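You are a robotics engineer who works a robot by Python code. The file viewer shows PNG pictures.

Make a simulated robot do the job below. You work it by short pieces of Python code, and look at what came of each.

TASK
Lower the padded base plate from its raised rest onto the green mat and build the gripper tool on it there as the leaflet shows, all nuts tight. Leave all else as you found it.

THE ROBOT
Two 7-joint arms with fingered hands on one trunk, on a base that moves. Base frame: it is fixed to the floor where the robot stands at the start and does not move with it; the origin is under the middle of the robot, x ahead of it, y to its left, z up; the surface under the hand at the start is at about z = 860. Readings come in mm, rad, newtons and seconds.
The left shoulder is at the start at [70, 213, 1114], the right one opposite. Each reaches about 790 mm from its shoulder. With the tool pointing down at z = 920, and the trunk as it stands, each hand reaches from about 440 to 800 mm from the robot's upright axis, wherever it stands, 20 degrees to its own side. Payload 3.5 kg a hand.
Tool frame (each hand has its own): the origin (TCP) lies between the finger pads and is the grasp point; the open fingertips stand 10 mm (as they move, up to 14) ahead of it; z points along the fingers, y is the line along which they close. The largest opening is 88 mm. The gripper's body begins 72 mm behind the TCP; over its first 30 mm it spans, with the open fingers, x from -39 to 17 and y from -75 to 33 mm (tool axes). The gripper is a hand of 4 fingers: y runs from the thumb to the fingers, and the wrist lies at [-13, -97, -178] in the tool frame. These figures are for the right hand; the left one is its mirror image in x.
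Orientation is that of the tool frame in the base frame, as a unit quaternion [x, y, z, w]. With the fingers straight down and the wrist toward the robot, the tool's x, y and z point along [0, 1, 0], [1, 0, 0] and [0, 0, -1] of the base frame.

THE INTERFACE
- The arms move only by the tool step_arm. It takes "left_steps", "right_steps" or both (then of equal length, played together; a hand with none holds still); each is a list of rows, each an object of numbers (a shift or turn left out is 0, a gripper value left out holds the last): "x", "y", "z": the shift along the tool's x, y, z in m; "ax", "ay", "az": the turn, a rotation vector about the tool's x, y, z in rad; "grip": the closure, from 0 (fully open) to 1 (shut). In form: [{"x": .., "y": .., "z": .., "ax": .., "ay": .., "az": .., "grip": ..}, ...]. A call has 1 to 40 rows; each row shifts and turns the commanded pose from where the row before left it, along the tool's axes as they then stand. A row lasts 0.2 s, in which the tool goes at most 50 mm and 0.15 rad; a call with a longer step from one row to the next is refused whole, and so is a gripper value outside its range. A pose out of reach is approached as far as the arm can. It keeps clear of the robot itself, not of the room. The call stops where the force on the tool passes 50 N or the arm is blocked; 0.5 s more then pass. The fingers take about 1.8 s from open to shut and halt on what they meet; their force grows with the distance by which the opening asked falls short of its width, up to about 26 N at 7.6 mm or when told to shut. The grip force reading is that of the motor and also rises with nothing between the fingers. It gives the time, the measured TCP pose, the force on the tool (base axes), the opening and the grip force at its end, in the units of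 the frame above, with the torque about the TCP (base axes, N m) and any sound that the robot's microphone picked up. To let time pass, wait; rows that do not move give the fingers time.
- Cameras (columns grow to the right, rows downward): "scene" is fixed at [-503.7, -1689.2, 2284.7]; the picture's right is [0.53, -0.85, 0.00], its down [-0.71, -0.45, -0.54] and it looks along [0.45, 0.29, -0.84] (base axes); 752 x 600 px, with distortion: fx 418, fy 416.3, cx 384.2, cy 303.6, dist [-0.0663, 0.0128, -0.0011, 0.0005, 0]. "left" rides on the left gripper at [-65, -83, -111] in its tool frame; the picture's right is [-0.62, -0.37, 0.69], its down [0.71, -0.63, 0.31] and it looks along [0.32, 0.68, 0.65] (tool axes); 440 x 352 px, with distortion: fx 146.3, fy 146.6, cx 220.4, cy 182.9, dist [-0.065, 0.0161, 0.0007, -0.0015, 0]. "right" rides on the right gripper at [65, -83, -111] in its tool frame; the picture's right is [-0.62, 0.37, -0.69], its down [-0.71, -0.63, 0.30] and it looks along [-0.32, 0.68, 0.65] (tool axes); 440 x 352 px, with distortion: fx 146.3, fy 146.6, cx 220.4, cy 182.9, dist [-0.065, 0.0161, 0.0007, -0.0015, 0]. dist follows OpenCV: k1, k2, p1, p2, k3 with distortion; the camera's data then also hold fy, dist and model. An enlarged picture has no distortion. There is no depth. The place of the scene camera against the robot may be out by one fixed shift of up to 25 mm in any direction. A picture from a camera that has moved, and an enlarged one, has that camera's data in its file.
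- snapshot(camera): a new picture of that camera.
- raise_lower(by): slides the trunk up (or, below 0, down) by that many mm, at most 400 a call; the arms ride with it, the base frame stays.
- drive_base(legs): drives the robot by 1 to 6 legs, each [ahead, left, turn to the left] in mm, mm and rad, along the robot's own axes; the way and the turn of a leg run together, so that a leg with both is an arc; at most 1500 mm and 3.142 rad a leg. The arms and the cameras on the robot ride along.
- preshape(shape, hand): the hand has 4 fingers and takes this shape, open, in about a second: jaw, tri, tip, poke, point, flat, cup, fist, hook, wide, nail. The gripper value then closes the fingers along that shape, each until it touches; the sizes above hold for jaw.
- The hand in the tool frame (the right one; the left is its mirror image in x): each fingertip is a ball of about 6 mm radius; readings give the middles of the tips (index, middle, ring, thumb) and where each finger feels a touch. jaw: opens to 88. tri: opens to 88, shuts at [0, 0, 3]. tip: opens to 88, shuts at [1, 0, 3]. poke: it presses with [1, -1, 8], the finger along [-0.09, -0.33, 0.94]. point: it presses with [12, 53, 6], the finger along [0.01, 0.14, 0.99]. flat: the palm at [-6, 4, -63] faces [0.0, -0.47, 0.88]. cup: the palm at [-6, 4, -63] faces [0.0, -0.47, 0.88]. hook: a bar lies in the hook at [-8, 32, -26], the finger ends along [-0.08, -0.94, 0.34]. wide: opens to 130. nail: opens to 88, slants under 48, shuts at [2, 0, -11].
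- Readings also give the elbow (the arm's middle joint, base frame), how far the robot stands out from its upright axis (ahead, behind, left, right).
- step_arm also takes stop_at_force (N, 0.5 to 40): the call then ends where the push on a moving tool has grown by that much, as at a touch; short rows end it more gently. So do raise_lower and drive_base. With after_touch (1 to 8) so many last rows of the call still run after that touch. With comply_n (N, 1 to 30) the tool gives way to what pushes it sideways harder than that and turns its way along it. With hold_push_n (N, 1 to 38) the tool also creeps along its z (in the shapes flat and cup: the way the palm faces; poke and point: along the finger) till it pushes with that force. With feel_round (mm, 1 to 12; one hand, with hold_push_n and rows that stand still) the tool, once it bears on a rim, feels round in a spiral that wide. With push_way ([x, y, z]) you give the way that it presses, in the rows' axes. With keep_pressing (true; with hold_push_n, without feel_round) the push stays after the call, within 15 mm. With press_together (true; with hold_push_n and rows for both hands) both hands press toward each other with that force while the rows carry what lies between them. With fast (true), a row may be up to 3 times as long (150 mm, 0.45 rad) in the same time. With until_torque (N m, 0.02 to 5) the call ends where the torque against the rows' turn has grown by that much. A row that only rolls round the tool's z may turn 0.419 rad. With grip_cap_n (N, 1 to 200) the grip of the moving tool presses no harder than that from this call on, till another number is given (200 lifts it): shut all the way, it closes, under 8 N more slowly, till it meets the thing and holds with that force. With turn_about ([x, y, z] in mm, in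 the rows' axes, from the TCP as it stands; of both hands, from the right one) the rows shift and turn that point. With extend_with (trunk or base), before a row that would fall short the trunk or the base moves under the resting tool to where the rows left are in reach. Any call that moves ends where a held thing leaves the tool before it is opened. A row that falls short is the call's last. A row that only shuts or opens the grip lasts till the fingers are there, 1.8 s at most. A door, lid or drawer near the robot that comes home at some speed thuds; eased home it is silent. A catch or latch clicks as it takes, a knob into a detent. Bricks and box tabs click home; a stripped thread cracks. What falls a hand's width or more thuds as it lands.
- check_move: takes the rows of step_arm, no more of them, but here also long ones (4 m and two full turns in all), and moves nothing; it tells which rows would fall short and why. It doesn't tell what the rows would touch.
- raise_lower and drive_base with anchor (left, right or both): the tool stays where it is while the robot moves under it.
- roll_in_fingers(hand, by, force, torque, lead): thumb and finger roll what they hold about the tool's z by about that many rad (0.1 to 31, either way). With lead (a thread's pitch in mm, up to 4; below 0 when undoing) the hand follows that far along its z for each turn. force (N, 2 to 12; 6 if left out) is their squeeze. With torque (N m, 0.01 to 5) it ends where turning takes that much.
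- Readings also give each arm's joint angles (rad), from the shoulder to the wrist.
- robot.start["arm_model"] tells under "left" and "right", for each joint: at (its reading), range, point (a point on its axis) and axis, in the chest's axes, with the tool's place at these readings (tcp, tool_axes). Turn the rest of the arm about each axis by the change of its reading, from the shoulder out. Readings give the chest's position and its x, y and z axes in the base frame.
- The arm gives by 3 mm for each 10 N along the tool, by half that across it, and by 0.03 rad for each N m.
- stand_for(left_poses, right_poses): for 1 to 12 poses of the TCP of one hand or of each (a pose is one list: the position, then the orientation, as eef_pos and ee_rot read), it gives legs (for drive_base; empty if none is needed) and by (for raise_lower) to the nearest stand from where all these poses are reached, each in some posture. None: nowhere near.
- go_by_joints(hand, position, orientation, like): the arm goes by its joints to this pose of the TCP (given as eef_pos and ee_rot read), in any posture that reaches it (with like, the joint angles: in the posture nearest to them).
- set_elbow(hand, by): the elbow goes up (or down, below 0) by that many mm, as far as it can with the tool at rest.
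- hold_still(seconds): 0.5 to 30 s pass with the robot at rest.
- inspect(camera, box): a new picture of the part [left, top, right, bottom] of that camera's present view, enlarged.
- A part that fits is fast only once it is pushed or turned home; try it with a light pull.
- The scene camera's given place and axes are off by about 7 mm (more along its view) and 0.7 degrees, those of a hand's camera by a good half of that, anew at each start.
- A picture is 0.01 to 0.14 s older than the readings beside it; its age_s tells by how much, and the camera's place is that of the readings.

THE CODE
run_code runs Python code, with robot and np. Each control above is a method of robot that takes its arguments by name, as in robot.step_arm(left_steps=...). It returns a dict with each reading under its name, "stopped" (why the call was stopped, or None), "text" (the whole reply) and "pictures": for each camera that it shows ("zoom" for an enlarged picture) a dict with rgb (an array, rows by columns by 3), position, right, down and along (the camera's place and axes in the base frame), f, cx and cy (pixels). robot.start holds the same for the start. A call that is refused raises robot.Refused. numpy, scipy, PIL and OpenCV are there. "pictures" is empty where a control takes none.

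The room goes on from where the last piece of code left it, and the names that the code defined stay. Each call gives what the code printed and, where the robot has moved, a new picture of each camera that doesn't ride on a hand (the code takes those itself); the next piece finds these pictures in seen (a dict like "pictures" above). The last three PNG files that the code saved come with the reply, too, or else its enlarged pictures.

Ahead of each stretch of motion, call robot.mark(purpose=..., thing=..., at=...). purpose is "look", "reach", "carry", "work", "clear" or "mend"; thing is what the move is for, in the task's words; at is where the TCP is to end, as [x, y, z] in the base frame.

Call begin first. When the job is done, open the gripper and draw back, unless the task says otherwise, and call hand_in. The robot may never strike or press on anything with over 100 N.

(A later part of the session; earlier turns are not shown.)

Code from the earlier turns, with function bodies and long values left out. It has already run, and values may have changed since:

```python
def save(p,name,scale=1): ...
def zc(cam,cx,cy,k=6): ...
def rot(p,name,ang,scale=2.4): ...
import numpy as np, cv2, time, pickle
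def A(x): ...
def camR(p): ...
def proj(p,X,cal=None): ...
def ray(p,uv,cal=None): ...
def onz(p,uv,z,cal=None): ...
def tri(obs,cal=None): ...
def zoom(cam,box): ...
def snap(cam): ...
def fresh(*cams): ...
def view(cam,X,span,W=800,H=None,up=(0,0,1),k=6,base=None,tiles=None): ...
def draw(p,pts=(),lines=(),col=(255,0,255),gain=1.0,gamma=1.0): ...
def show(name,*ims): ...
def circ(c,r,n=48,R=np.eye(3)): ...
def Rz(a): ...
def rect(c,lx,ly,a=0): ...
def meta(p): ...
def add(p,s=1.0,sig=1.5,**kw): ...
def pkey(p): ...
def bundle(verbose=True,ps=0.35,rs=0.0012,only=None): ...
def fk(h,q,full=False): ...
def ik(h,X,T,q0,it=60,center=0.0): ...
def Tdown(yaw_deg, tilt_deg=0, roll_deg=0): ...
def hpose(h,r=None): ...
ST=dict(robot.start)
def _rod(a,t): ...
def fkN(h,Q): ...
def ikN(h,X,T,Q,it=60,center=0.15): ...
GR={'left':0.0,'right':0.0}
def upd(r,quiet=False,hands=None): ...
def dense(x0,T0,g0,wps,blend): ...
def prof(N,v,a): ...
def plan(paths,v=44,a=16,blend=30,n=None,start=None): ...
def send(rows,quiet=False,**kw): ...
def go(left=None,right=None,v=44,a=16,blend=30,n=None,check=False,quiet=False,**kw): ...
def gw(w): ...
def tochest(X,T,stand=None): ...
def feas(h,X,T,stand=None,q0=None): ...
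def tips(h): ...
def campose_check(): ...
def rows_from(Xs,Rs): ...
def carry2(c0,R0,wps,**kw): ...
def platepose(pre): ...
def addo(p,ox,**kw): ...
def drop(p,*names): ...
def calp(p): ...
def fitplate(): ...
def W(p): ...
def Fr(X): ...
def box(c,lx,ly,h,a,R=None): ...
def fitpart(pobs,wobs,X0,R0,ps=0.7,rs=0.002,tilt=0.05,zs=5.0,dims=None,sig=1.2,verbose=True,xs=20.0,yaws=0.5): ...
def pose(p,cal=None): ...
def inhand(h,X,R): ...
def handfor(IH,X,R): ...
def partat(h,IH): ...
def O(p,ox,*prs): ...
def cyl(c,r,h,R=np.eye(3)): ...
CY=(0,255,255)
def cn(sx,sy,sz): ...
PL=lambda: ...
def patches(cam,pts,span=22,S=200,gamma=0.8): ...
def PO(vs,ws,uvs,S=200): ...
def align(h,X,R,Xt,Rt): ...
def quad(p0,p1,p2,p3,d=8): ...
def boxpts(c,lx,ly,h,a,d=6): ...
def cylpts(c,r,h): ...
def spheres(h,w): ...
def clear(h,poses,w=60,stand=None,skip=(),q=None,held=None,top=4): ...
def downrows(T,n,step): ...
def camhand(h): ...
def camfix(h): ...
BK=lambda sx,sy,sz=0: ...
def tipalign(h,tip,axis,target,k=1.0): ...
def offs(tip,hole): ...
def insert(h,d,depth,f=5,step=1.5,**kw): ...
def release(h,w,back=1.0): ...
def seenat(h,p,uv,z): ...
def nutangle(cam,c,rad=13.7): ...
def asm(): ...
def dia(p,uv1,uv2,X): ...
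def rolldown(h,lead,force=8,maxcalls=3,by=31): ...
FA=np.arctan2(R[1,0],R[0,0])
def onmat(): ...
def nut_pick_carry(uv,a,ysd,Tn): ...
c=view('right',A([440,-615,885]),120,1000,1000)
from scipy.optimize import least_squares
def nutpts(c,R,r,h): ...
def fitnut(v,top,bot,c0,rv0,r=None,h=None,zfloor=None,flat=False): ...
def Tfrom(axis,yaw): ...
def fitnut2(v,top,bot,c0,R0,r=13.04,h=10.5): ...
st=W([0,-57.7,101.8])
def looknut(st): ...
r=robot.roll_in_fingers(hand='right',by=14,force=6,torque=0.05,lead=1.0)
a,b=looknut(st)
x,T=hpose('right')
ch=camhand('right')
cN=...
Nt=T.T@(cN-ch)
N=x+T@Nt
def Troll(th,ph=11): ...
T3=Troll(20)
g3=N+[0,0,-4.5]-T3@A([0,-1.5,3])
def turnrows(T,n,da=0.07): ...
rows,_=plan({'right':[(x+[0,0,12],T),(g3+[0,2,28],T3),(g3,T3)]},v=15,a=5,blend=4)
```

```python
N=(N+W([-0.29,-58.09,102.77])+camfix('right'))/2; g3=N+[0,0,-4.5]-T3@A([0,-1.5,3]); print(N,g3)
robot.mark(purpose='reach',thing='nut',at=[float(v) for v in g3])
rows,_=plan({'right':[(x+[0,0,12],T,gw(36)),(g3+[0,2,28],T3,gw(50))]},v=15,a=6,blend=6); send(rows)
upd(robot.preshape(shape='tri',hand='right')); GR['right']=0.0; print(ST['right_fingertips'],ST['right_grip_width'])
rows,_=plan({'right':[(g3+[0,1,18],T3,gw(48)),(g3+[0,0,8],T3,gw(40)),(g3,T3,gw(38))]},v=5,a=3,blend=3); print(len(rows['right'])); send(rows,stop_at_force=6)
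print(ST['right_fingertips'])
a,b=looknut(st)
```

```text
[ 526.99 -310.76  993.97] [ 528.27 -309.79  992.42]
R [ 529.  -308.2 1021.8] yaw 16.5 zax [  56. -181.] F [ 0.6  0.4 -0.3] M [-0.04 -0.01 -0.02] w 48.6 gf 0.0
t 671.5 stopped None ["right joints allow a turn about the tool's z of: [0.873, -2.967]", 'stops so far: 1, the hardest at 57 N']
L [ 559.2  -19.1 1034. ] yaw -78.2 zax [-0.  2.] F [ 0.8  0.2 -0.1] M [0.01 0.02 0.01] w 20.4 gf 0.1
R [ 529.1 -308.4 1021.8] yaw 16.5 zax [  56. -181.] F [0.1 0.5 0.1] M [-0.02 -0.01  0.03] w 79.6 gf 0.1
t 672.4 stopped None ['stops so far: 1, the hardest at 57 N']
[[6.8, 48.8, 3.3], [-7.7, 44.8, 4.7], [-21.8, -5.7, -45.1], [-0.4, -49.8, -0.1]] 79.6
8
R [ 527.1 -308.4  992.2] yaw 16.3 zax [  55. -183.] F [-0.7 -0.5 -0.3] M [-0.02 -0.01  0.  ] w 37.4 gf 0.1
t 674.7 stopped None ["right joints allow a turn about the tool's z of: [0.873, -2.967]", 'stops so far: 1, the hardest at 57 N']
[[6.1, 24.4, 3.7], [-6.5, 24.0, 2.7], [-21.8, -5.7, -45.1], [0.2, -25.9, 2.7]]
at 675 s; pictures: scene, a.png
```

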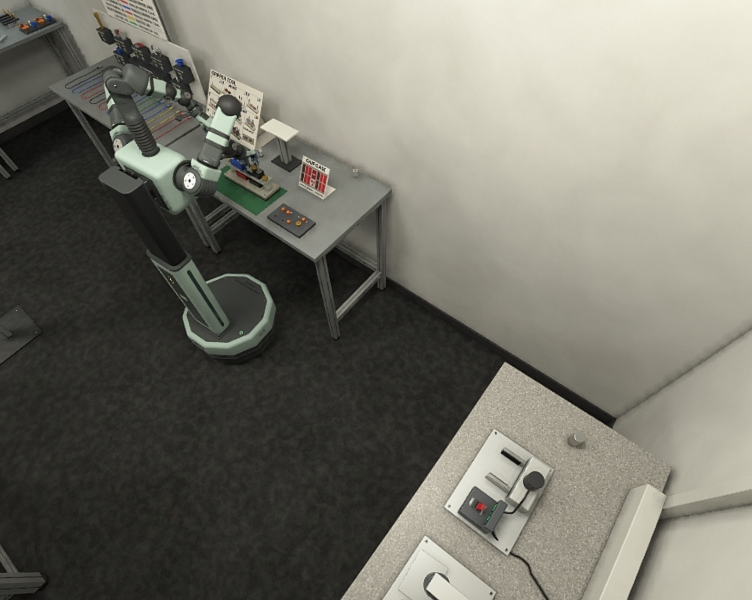

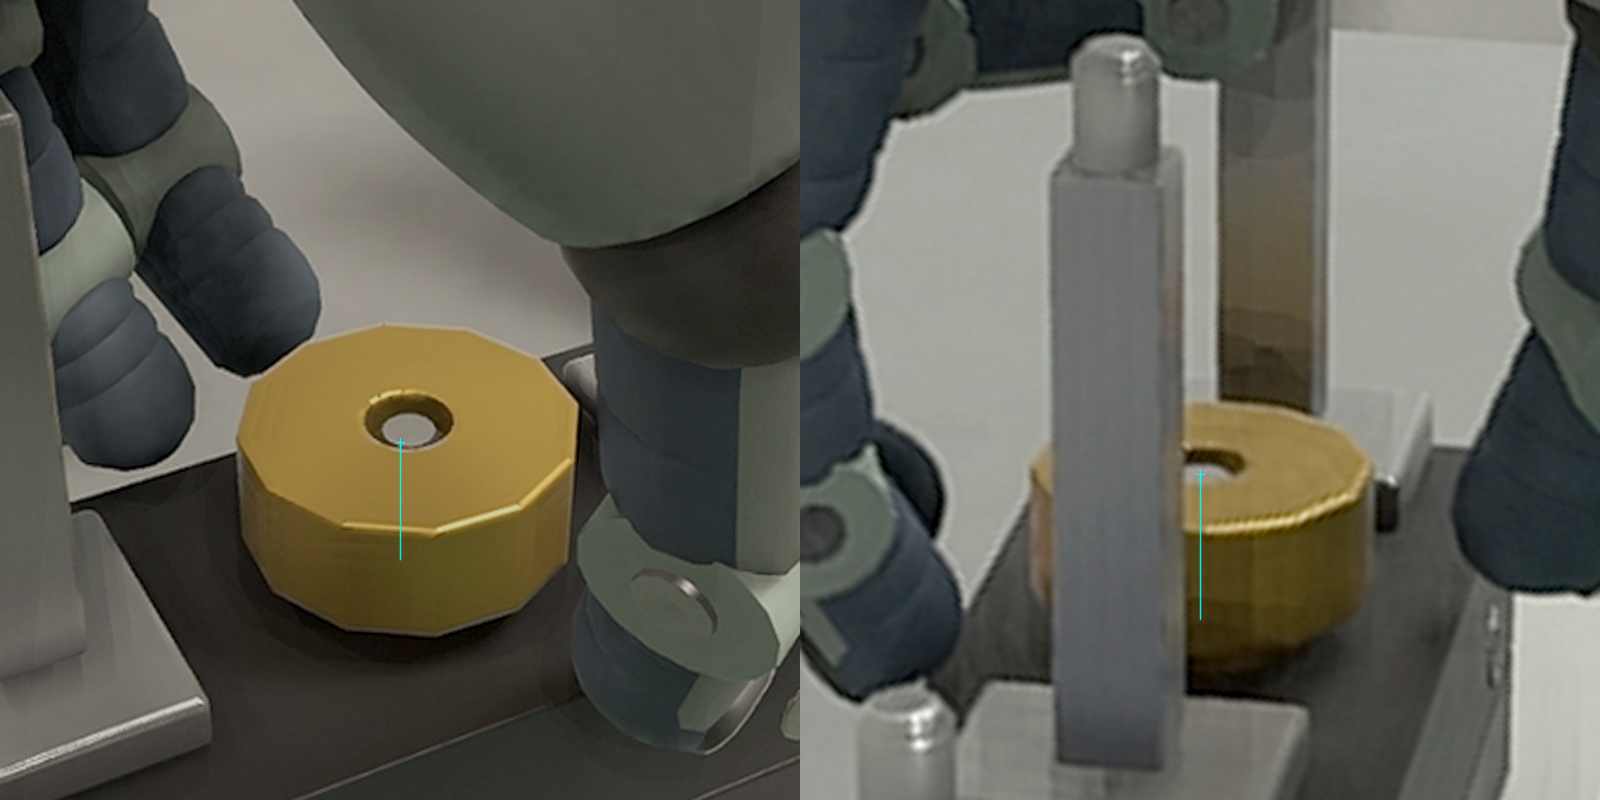

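```python
def nutfit_flat(a,top,c0):
    top=A(top)
    def res(q):
        t,_=nutpts(A([q[0],q[1],c0[2]]),Rz(q[2]),q[3],10); pt=proj(a,t); o=[]
        for u in top: d=pt-u; o+=list(d[np.argmin((d**2).sum(1))])
        return o
    best=min((least_squares(res,[c0[0],c0[1],s,13]) for s in np.radians([0,8,16,24])),key=lambda z:z.cost); q=best.x
    print('spin',np.degrees(q[2])%30,'r',q[3],'rms',np.sqrt(2*best.cost/len(best.fun))); return A([q[0],q[1],c0[2]])
Xn,_=tri([(a,(409,420)),(b,(409,465))])
Xn=nutfit_flat(a,[(385,324),(471,331),(540,361),(578,407),(573,459),(522,507),(437,533),(343,527),(270,491),(237,438),(252,383),(307,343)],Xn)
x,T=hpose('right'); ch=camhand('right'); Nt=T.T@(Xn-ch); print(Nt,camfix('right'))
e=T@(Nt-A([0,-1.2,0])); e[2]=0; e-= (T@A([0,0,3])+[0,0,4.5])*[1,1,0]*1.0; print('shift',e)
```

```text
spin 8.60971094245385 r 13.113892386913541 rms 1.2321641683121498
[-3.28 -0.5  -1.8 ] [-0.41  0.01 -0.1 ]
shift [ 1.31 -2.02  0.  ]
at 675 s; pictures: none, as the robot has not moved
```

```python
robot.mark(purpose='work',thing='nut',at=[float(v) for v in x+e])
dd=T.T@e/1000
send({'right':[dict(x=float(dd[0]),y=float(dd[1]),z=float(dd[2]),grip=gw(33)),{'grip':1.0}]},grip_cap_n=26)
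print(ST['right_fingertips'],ST['right_moment'])
x,T=hpose('right')
r=send({'right':turnrows(T,8,0.07)},until_torque=0.28,turn_about=[0,-1.2,3])
print(ST['right_fingertips'],ST['right_moment'])
a,b=looknut(st)
```

```text
R [ 529.3 -311.2  992.8] yaw 16.1 zax [  52. -183.] F [-1.4 -3.2 -1. ] M [ 0.   -0.03 -0.03] w 15.4 gf 25.5
t 676.9 stopped None ['right_touch: [[7.5, 10.1, 2.9], [-3.5, 8.8, 3.2], -, [0.3, -12.8, 1.5]]', "right joints allow a turn about the tool's z of: [0.873, -2.967]", 'stops so far: 1, the hardest at 57 N']
[[8.3, 13.5, 2.0], [-6.0, 12.3, 2.1], [-20.6, -6.1, -52.6], [-0.2, -16.1, 1.3]] [0.0, -0.03, -0.03]
R [ 529.2 -311.4  992.9] yaw -15.9 zax [ -54. -183.] F [-1.9 -2.6  0. ] M [ 0.01 -0.03  0.13] w 13.1 gf 26.0
t 679.0 stopped None ['right_touch: [[7.5, 8.6, 3.2], [-5.7, 9.2, 3.0], -, [-0.8, -13.7, 1.8]]', "right joints allow a turn about the tool's z of: [0.524, -3.491]", 'stops so far: 1, the hardest at 57 N']
[[7.8, 11.9, 2.7], [-6.6, 12.2, 3.1], [-20.7, -3.1, -55.8], [-3.0, -16.6, 1.9]] [0.01, -0.03, 0.13]
at 679 s; pictures: scene, a.png
```

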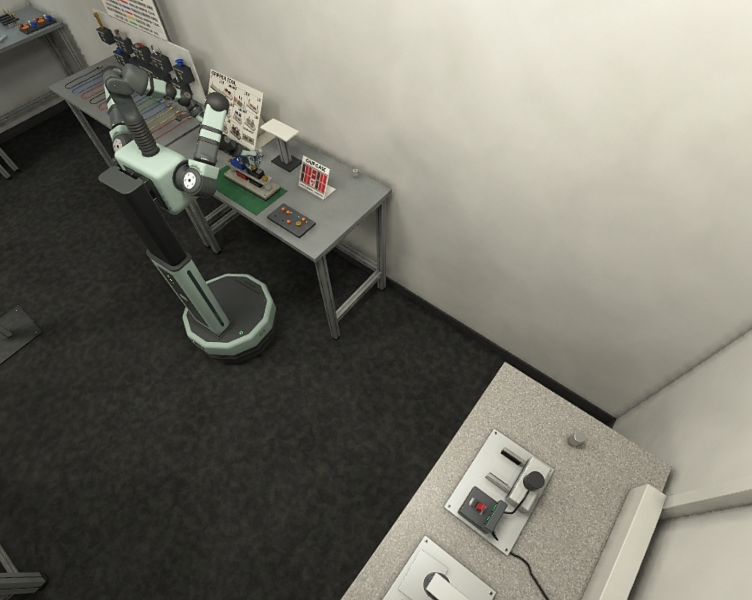

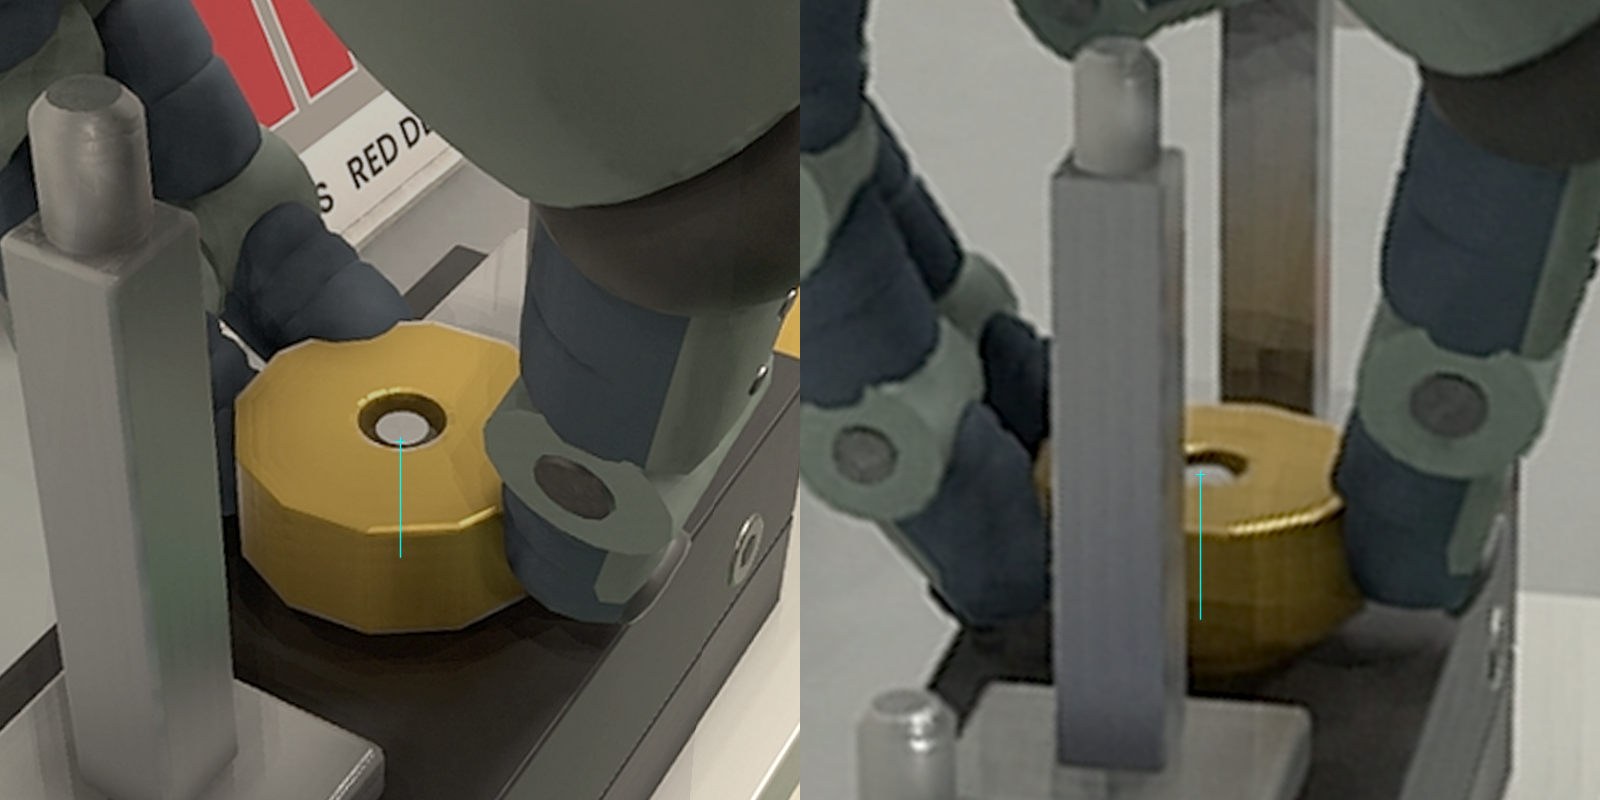

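```python
Xn2=nutfit_flat(a,[(392,321),(477,332),(265,365),(237,415),(244,466),(290,510),(372,532),(462,524)],Xn)
x,T=hpose('right')
r=send({'right':turnrows(T,4,0.07)+[{},{}]},until_torque=0.15,turn_about=[0,-1.2,3])
print(ST['right_fingertips'],ST['right_moment'])
a,b=looknut(st)
```

```text
spin 24.34758127701471 r 12.345011969140526 rms 4.867103529914685
R [ 527.8 -313.2  992.4] yaw -24.4 zax [ -88. -187.] F [-1.5 -2.8  2.1] M [-0.37  0.28  0.37] w 13.1 gf 26.1
t 680.3 stopped stopped in row 4 (right hand): the torque grew by the amount asked; the commanded pose is now the measured one ['right_touch: [[6.1, 11.0, 2.6], [-6.6, 8.0, 2.1], [-27.4, 12.3, -30.5], [0.8, -13.4, 1.2]]', "right joints allow a turn about the tool's z of: [0.524, -3.84]", 'stops so far: 1, the hardest at 57 N', 'stopped in row 4 (right hand): the torque grew by the amount asked; the commanded pose is now the measured one']
[[6.1, 13.5, 2.7], [-9.5, 8.3, 1.7], [-20.7, -3.1, -55.8], [-0.8, -16.2, 2.3]] [-0.37, 0.28, 0.37]
at 680 s; pictures: scene, a.png
```

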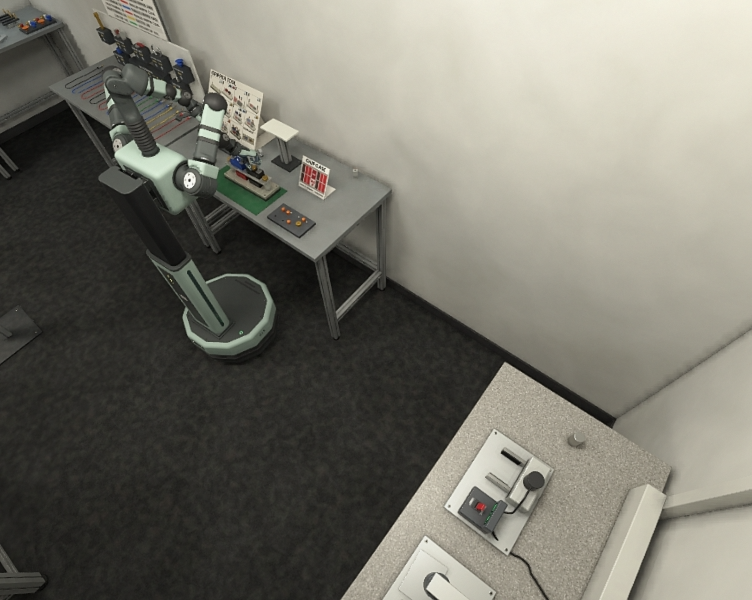

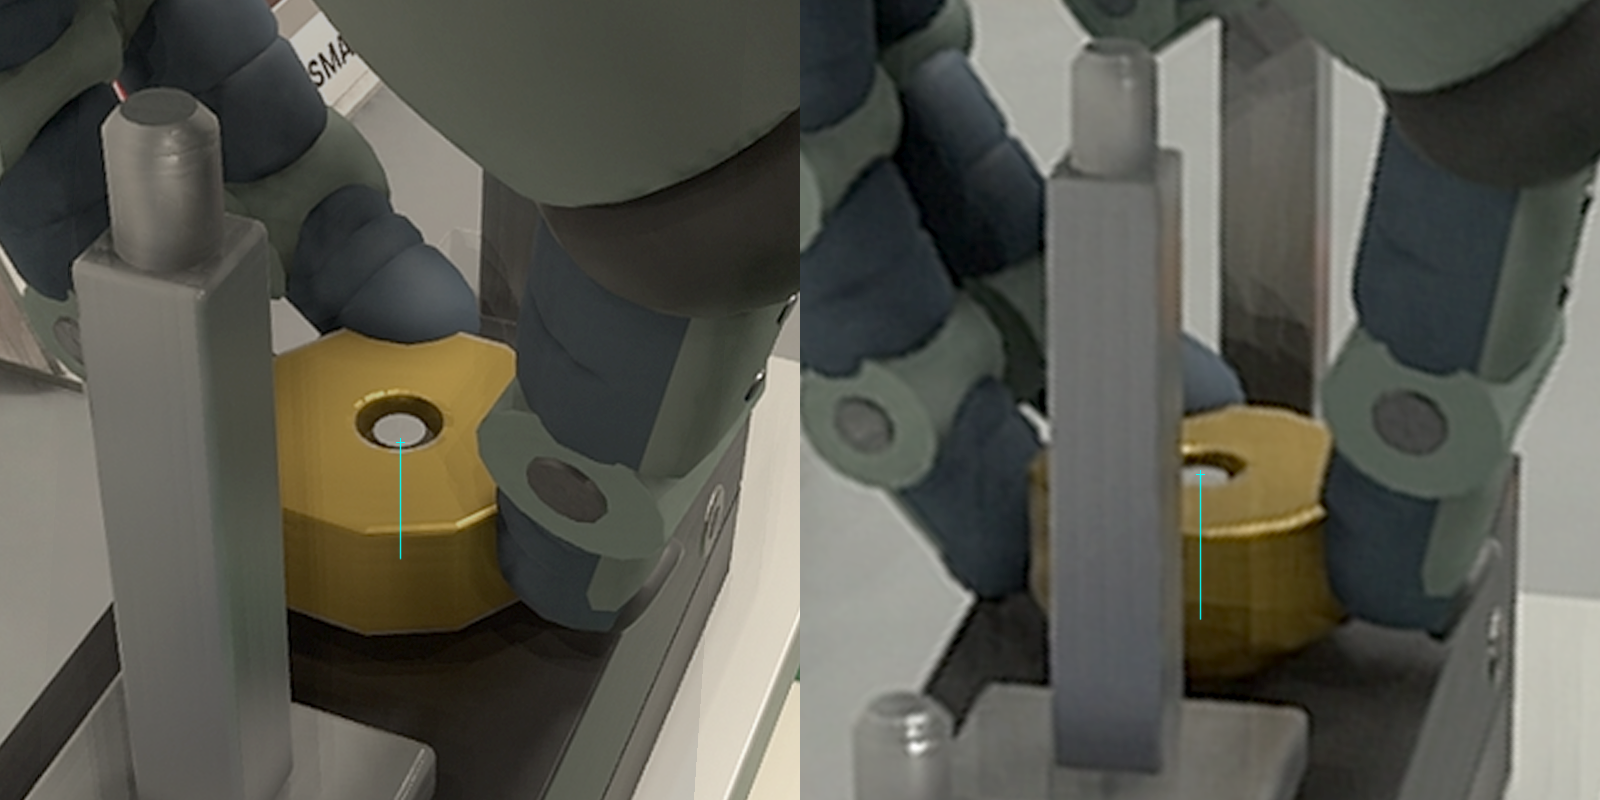

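```python
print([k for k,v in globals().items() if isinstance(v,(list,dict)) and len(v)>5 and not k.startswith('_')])
x,T=hpose('right'); T4=Troll(24,12); g4=A([528.8,-311.5,992.8])
rows,_=plan({'right':[(x+[0.8,1.5,0],Troll(-14,12),gw(30))]},v=8,a=8,blend=2); rows['right']+=[{'grip':gw(33)}]; send(rows)
print(ST['right_fingertips'])
rows,_=plan({'right':[(g4,T4,gw(33))]},v=15,a=8,blend=2); print(len(rows['right'])); send(rows)
fresh('right'); a0=view('right',st+[0,0,4],60,800,800)
send({'right':[{'grip':1.0}]},grip_cap_n=26); print(ST['right_fingertips'])
fresh('right'); a1=view('right',st+[0,0,4],60,800,800)
x,T=hpose('right')
r=send({'right':turnrows(T,8,0.07)+[{},{},{}]},until_torque=0.3,turn_about=[0,-1.2,3])
print(ST['right_fingertips'],ST['right_moment'])
fresh('right'); a2=view('right',st+[0,0,4],60,800,800)
show('a.png',*[draw(v_,[],[],gamma=0.7) for v_ in (a0,a2)])
```

```text
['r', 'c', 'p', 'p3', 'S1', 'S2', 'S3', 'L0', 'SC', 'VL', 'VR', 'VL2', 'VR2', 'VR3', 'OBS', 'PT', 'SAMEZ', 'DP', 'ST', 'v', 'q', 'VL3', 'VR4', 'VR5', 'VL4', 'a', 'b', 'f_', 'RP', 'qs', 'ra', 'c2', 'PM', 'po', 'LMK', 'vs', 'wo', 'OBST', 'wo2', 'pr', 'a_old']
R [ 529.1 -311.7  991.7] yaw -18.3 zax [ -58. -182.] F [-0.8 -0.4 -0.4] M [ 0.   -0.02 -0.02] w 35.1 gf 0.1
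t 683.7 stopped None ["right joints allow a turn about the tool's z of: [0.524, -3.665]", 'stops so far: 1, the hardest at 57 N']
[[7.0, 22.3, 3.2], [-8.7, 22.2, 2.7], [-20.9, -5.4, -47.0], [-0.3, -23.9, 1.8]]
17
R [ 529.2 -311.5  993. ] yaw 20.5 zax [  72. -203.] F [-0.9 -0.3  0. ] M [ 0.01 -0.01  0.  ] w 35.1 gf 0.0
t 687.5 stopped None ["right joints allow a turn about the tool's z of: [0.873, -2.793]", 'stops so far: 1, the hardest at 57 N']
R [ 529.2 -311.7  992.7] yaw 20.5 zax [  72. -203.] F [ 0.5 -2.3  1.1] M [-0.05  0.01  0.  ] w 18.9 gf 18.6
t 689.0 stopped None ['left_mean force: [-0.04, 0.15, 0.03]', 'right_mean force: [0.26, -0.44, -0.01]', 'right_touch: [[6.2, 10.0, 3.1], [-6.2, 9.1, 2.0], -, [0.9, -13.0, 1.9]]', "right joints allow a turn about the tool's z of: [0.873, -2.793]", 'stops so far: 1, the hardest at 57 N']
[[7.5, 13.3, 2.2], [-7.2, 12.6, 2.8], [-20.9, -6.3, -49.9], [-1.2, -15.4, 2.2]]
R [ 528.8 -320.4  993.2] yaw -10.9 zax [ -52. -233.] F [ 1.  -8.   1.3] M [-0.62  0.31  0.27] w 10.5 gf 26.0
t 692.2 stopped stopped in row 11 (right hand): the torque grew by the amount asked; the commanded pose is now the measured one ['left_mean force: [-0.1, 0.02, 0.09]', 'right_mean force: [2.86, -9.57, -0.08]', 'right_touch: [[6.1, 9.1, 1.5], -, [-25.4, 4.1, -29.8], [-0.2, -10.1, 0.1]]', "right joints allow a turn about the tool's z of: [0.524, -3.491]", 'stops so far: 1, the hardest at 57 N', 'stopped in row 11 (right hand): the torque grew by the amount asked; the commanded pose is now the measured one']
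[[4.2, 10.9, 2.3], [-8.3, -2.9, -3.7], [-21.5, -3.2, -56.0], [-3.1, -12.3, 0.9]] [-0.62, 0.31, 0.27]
at 692 s; pictures: scene, a.png
```

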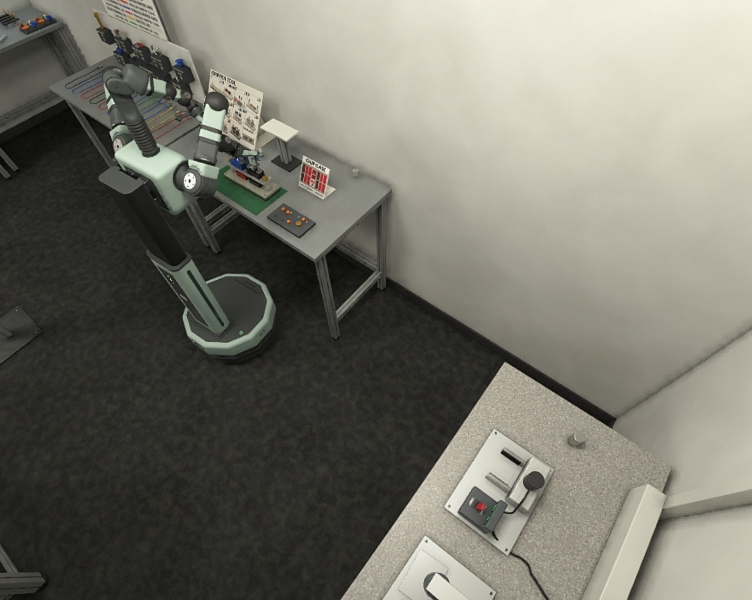

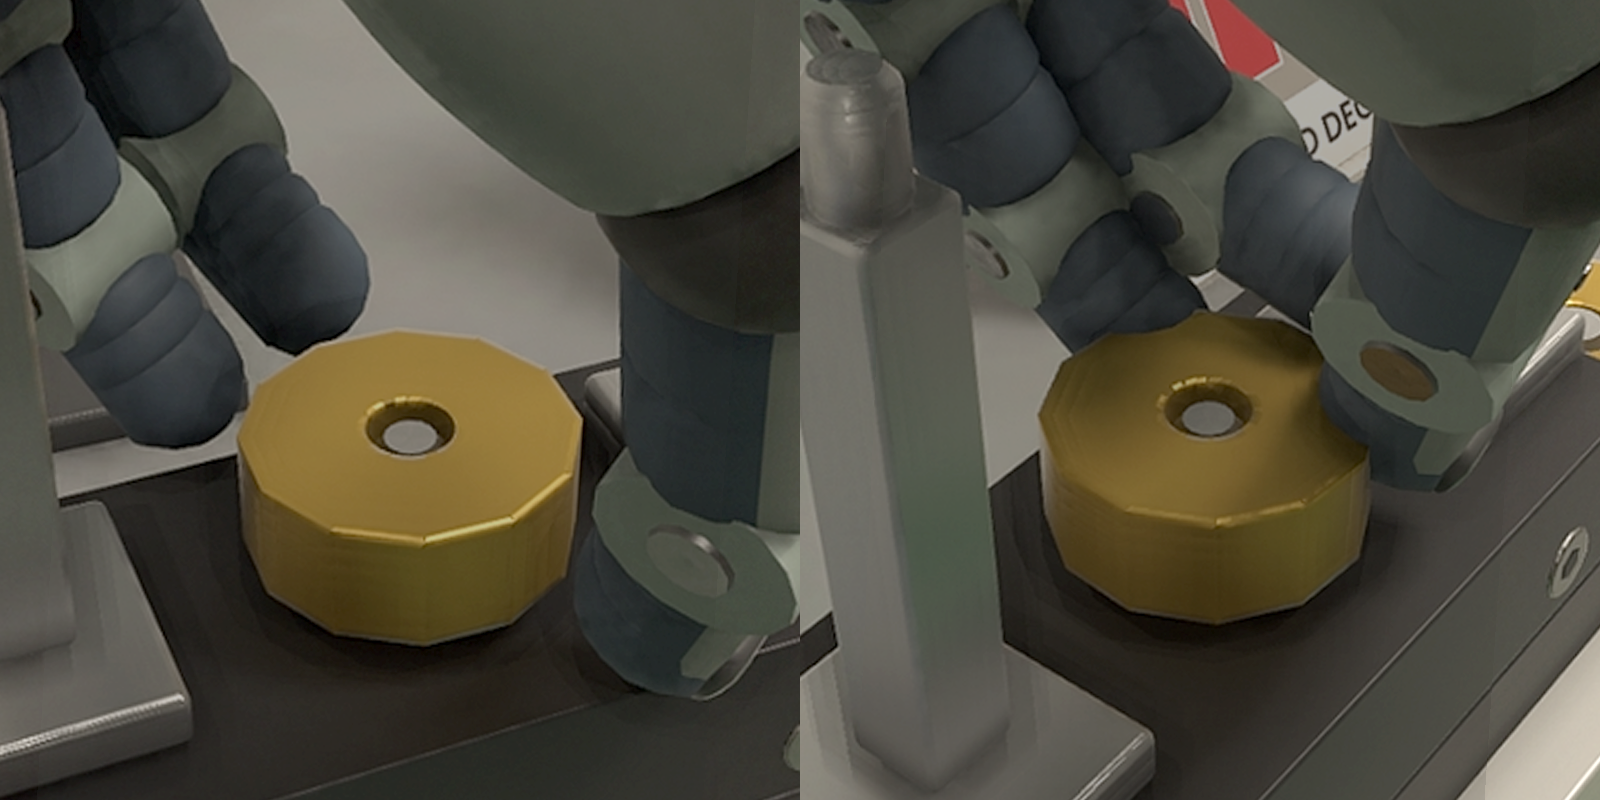

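```python
robot.mark(purpose='mend',thing='nut',at=[float(v) for v in g4])
x,T=hpose('right')
rows,_=plan({'right':[(x+[0,4,0],T,gw(26))]},v=8,a=8,blend=2); rows['right']+=[{'grip':gw(35)}]; send(rows)
print(ST['right_fingertips'])
a,b=looknut(st)
```

```text
R [ 529.1 -310.8  992.1] yaw -11.4 zax [ -45. -212.] F [-1.2  1.1 -0.6] M [-0.02  0.01  0.  ] w 38.6 gf 0.1
t 693.9 stopped None ["right joints allow a turn about the tool's z of: [0.524, -3.491]", 'stops so far: 1, the hardest at 57 N']
[[6.8, 24.3, 3.0], [-7.2, 24.9, 3.0], [-21.9, -5.2, -45.9], [0.3, -25.4, 2.0]]
at 694 s; pictures: scene, a.png
```

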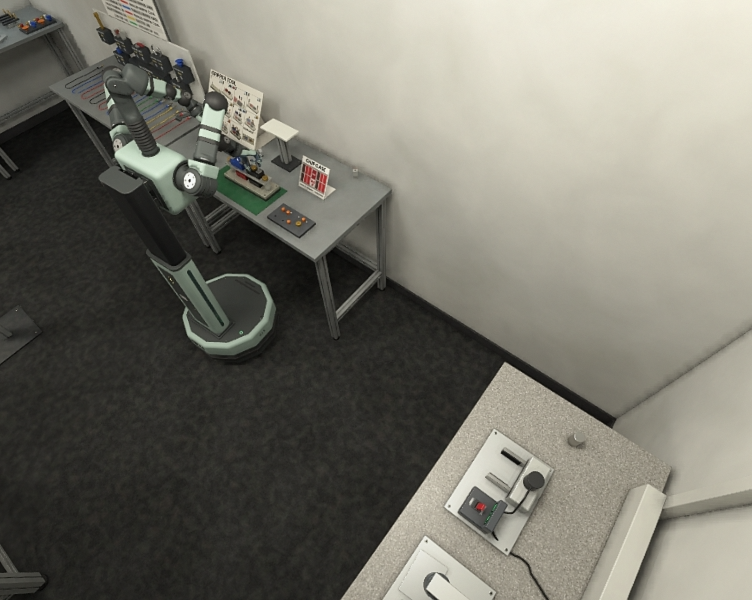

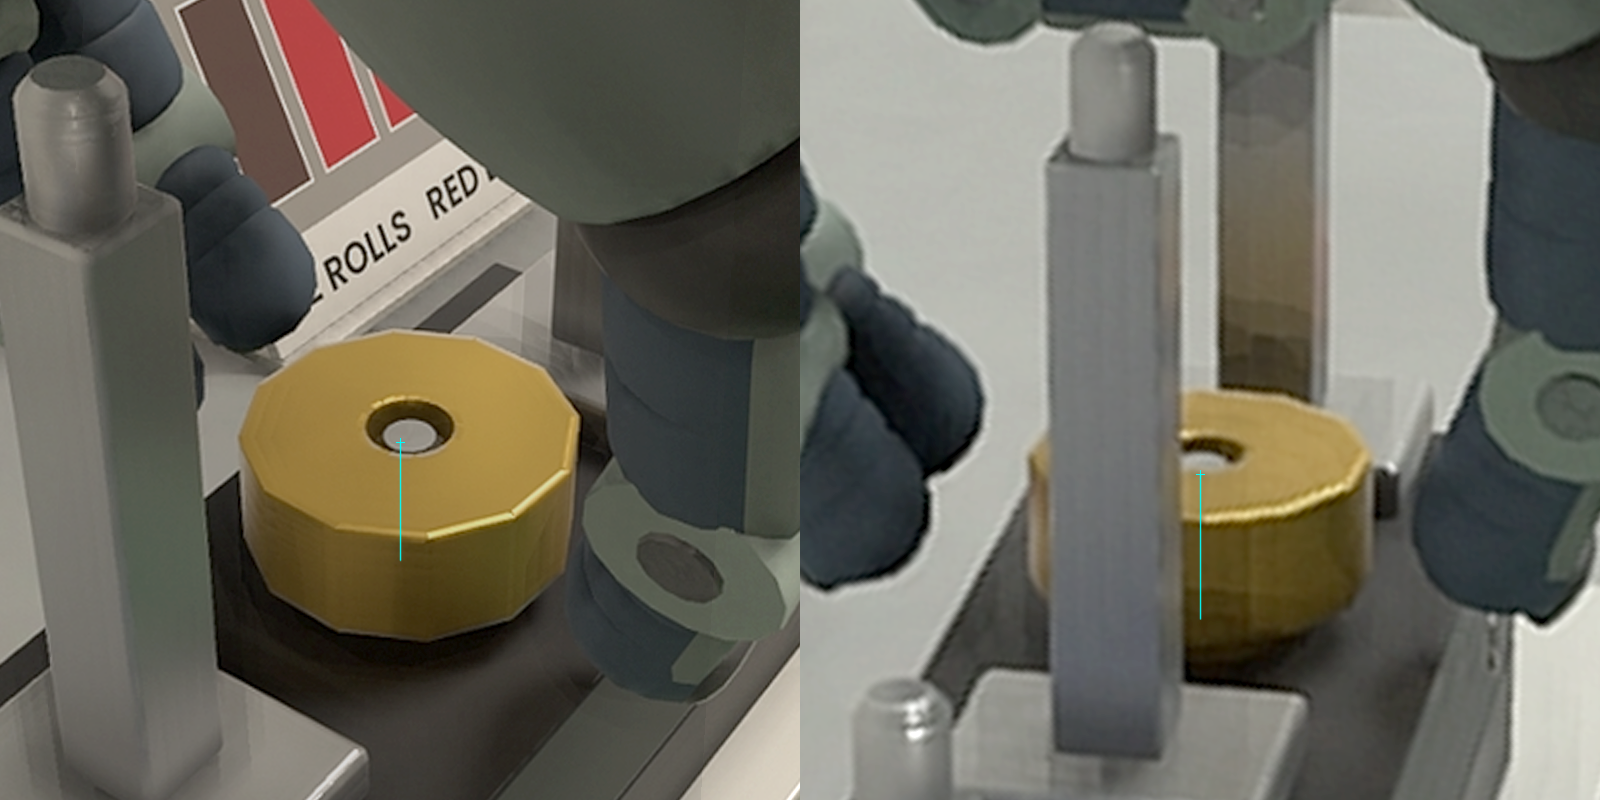

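```python
x,T=hpose('right')
N2=A([425.7,-642.5,888.7])
for yw in (-45,-60,45): print(yw,feas('right',N2,Tdown(yw)))
Tn=Tdown(-48)
up=[(x+[0,2,30],T),(x+[4,0,68],Tdown(-14)),([545,-420,1050],Tdown(-25)),([470,-590,975],Tn),(N2+[0,0,45],Tn)]
rows,P=plan({'right':up},v=40,a=10,blend=18); clear('right',P['right'],38); print(robot.check_move(right_steps=rows['right'])['text'])
```

```text
-45 err 0 margin 0.17 q [ 2.02  1.58  0.69  2.34  1.18  0.94 -0.12] elbow [ 194. -734. 1210.]
-60 err 0 margin 0.18 q [2.22 0.73 0.01 2.34 0.87 0.75 0.75] elbow [ 363. -635. 1333.]
45 err 0 margin 0.59 q [ 1.72  1.83  1.07  1.93  0.76 -0.27 -2.25] elbow [ 121. -731. 1202.]
right rows 16 joint margin 0.05 [('blackb', (3, 'thumb', 0)), ('top', (30, 'finger', 0)), ('sR', (35, 'finger', 0)), ('blue', (61, 'thenar', 0))]
every row is in reach
right fingertips at the last pose, as now bent (base frame): [[448.0, -656.0, 932.0], [438.0, -667.0, 931.0], [407.0, -653.0, 980.0], [410.0, -625.0, 932.0]]
at 694 s; pictures: scene
```

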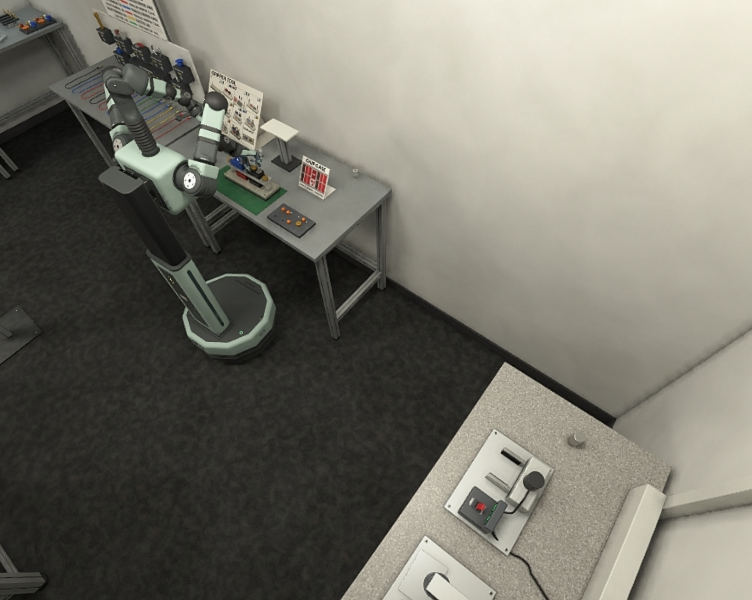

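```python
robot.mark(purpose='reach',thing='nut',at=[float(v) for v in N2])
send(rows); upd(robot.preshape(shape='tip',hand='right'),True); GR['right']=0.0
fresh('right'); a=view('right',N2+[0,0,-3],70,900,900)
show('a.png',draw(a,[N2],[],col=CY,gamma=0.8))
```

```text
R [ 428.7 -642.3  935.7] yaw -48.2 zax [2. 1.] F [ 0.3 -0.1  0. ] M [-0.03  0.01  0.  ] w 37.0 gf 0.1
t 698.1 stopped None ["right joints allow a turn about the tool's z of: [3.491, 0.0]", 'stops so far: 1, the hardest at 57 N']
at 699 s; pictures: scene, a.png
```

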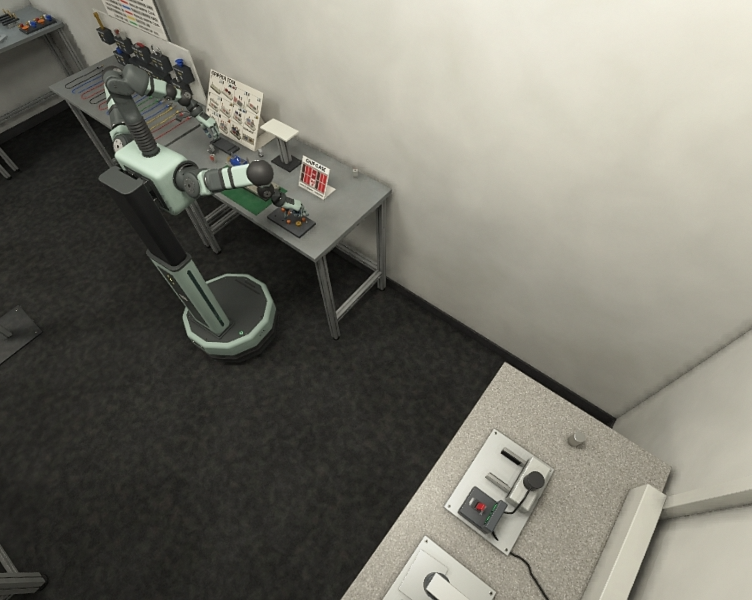

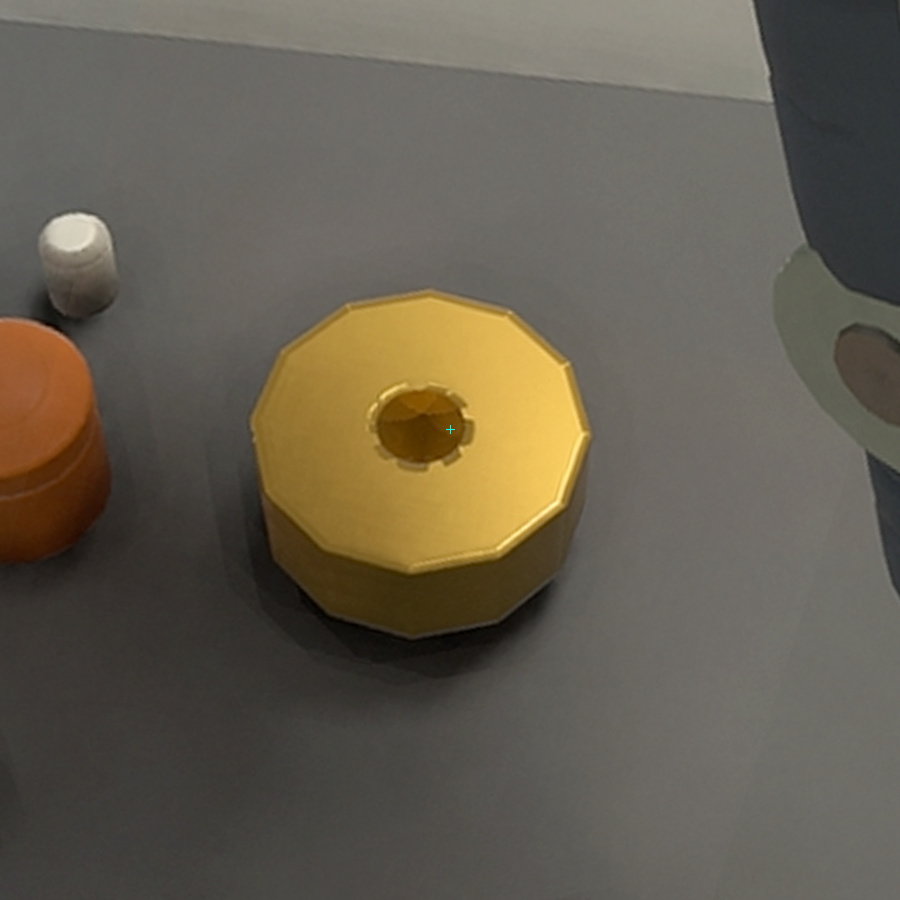

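```python
tp=[(431,290),(512,310),(571,363),(591,436),(565,508),(498,558),(412,573),(328,553),(268,497),(251,425),(282,353),(349,305)]
Xn=nutfit_flat(a,tp,onz(a,(421,426),888.7)); print(Xn,camfix('right'))
cN,RN=fitnut2(a,tp,[(274,563),(333,617),(414,637),(497,622),(561,570)],Xn,Rz(0.0)); print(cN,RN[:,2],np.degrees(np.arctan2(RN[1,0],RN[0,0]))%30)
print(tri([(a,(421,426)),(c,(673,341))]))
```

```text
spin 0.29015479998003 r 13.044332193954757 rms 1.6972353125190018
[ 427.89 -642.43  888.7 ] [0.6  1.56 0.36]
rms 1.607554597810466
[ 427.98 -643.29  887.44] [0.   0.03 1.  ] 0.21338545537702214
(array([ 428.27, -646.46,  882.7 ]), [0.12353137407776422, 0.12353137407777874])
at 699 s; pictures: none, as the robot has not moved
```

```python
Tn=Tdown(-45); N=Xn+camfix('right'); g=N-Tn@A([0.2,0,-2.0])
rows,_=plan({'right':[(g+[0,0,24],Tn,gw(52)),(g+[0,0,9],Tn,gw(40)),(g,Tn,gw(36))]},v=7,a=4,blend=4); print(len(rows['right'])); send(rows); print(ST['right_fingertips'])
fresh('right'); a=view('right',N+[0,0,-3],70,900,900)
x,T=hpose('right'); ch=camhand('right'); t,b_=nutpts(ch+T@A([0.2,0,-2.0]),Rz(0.005),13.04,10.5)
show('a.png',draw(a,[],[np.vstack([t,t[:1]])],col=CY,gamma=0.8))
```

```text
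9
R [ 425.1 -642.5  884.2] yaw -45.0 zax [ 1. -2.] F [-0.4  0.7  0.4] M [-0.03 -0.06 -0.01] w 34.3 gf 0.0
t 701.6 stopped None ["right joints allow a turn about the tool's z of: [0.0, 0.0]", 'stops so far: 1, the hardest at 57 N']
[[1.0, 21.1, 3.0], [-7.1, -3.1, -39.5], [-21.4, -6.3, -46.9], [0.1, -23.2, 2.4]]
at 702 s; pictures: scene, a.png
```

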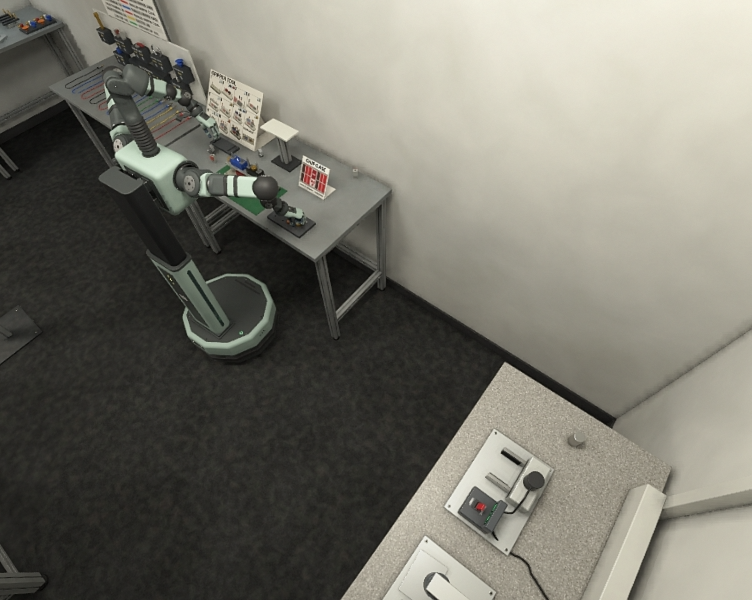

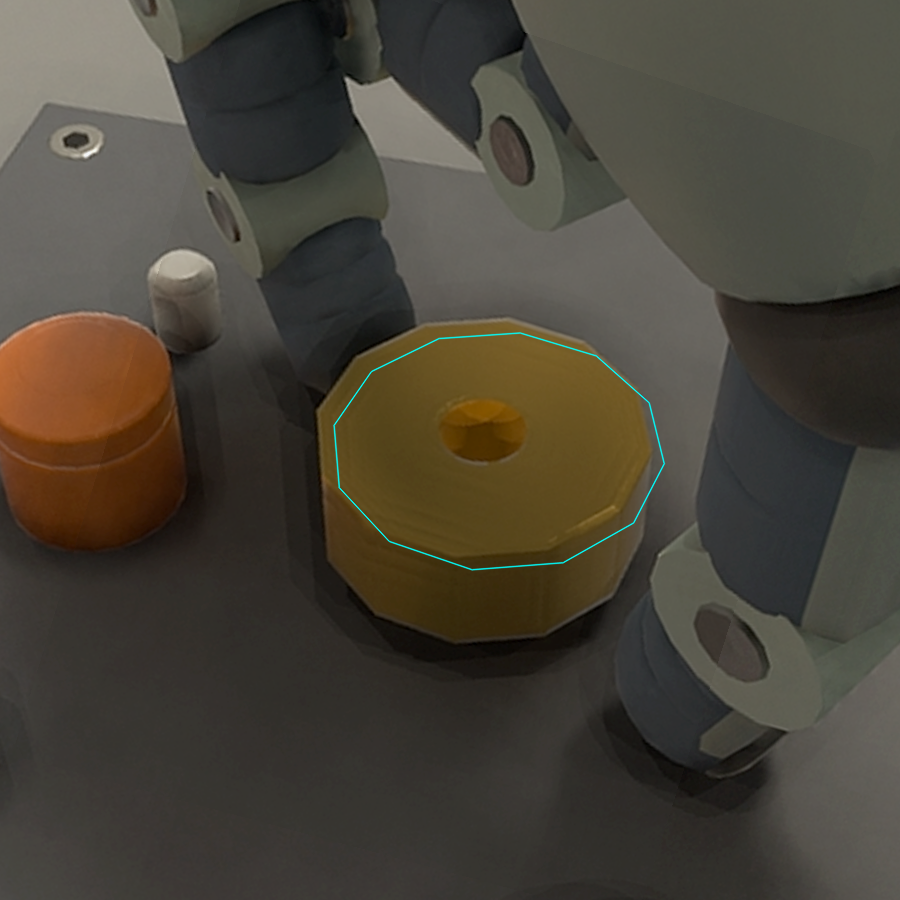

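```python
cN,RN=fitnut2(a,[(424,324),(507,319),(583,341),(635,388),(650,449),(618,508),(549,547),(457,553),(374,526),(323,473),(318,411),(356,357)],[(327,560),(376,613),(456,640),(545,634),(613,597)],ch+T@A([0.2,0,-2.0]),Rz(0.005))
Nt=T.T@(cN-ch); print(Nt)
e=(Nt-A([0.4,0,-2.0]))/1000
send({'right':[dict(x=float(e[0]),y=float(e[1]),z=float(e[2])),{'grip':1.0}]},grip_cap_n=8); print(ST['right_fingertips'])
assert ST['stopped'] is None and 16<ST['right_grip_width']<28
x,T=hpose('right')
T2=Tdown(np.degrees(FA)+18); st=W([0,57.7,101.8]); IHc=A([0.4,0.5,-2.0]); tg=st+[0,0,3+14]-T2@IHc
robot.mark(purpose='carry',thing='nut',at=[float(v) for v in tg+[0,0,-11]])
rows,_=plan({'right':[(x+[2,2,35],T)]},v=12,a=4,blend=4); send(rows); print(ST['right_fingertips'])
fresh('right'); x,T=hpose('right'); a=view('right',x+T@A([0,0,3]),60,900,900)
ch=camhand('right'); t,b_=nutpts(ch+T@IHc,RN,13.04,10.5)
show('a.png',draw(a,[],[np.vstack([t,t[:1]])],col=CY,gamma=0.8))
```

```text
rms 1.2384841151185146
[ 0.76  1.13 -3.07]
R [ 426.9 -643.6  885.5] yaw -45.0 zax [ 1. -2.] F [-0.4  0.4 -0.3] M [ 0.01 -0.02  0.01] w 21.0 gf 5.7
t 703.3 stopped None ['right_touch: [[1.8, 11.6, 3.0], -, -, [1.3, -13.7, 1.8]]', "right joints allow a turn about the tool's z of: [0.0, 0.0]", 'stops so far: 1, the hardest at 57 N']
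[[0.3, 15.5, 3.6], [-7.0, -2.7, -43.8], [-21.0, -5.7, -51.1], [0.1, -18.1, 1.9]]
R [ 428.6 -640.6  922. ] yaw -45.0 zax [ 1. -2.] F [-0.4  1.1  0.6] M [-0.01 -0.03  0.01] w 21.1 gf 8.0
t 705.0 stopped None ['right_touch: [[0.8, 11.6, 3.3], -, -, [1.9, -12.9, 2.2]]', "right joints allow a turn about the tool's z of: [0.0, 0.0]", 'stops so far: 1, the hardest at 57 N']
[[0.2, 14.6, 3.7], [-7.4, -2.0, -48.9], [-20.5, -4.6, -54.9], [0.3, -17.4, 1.7]]
at 705 s; pictures: scene, a.png
```

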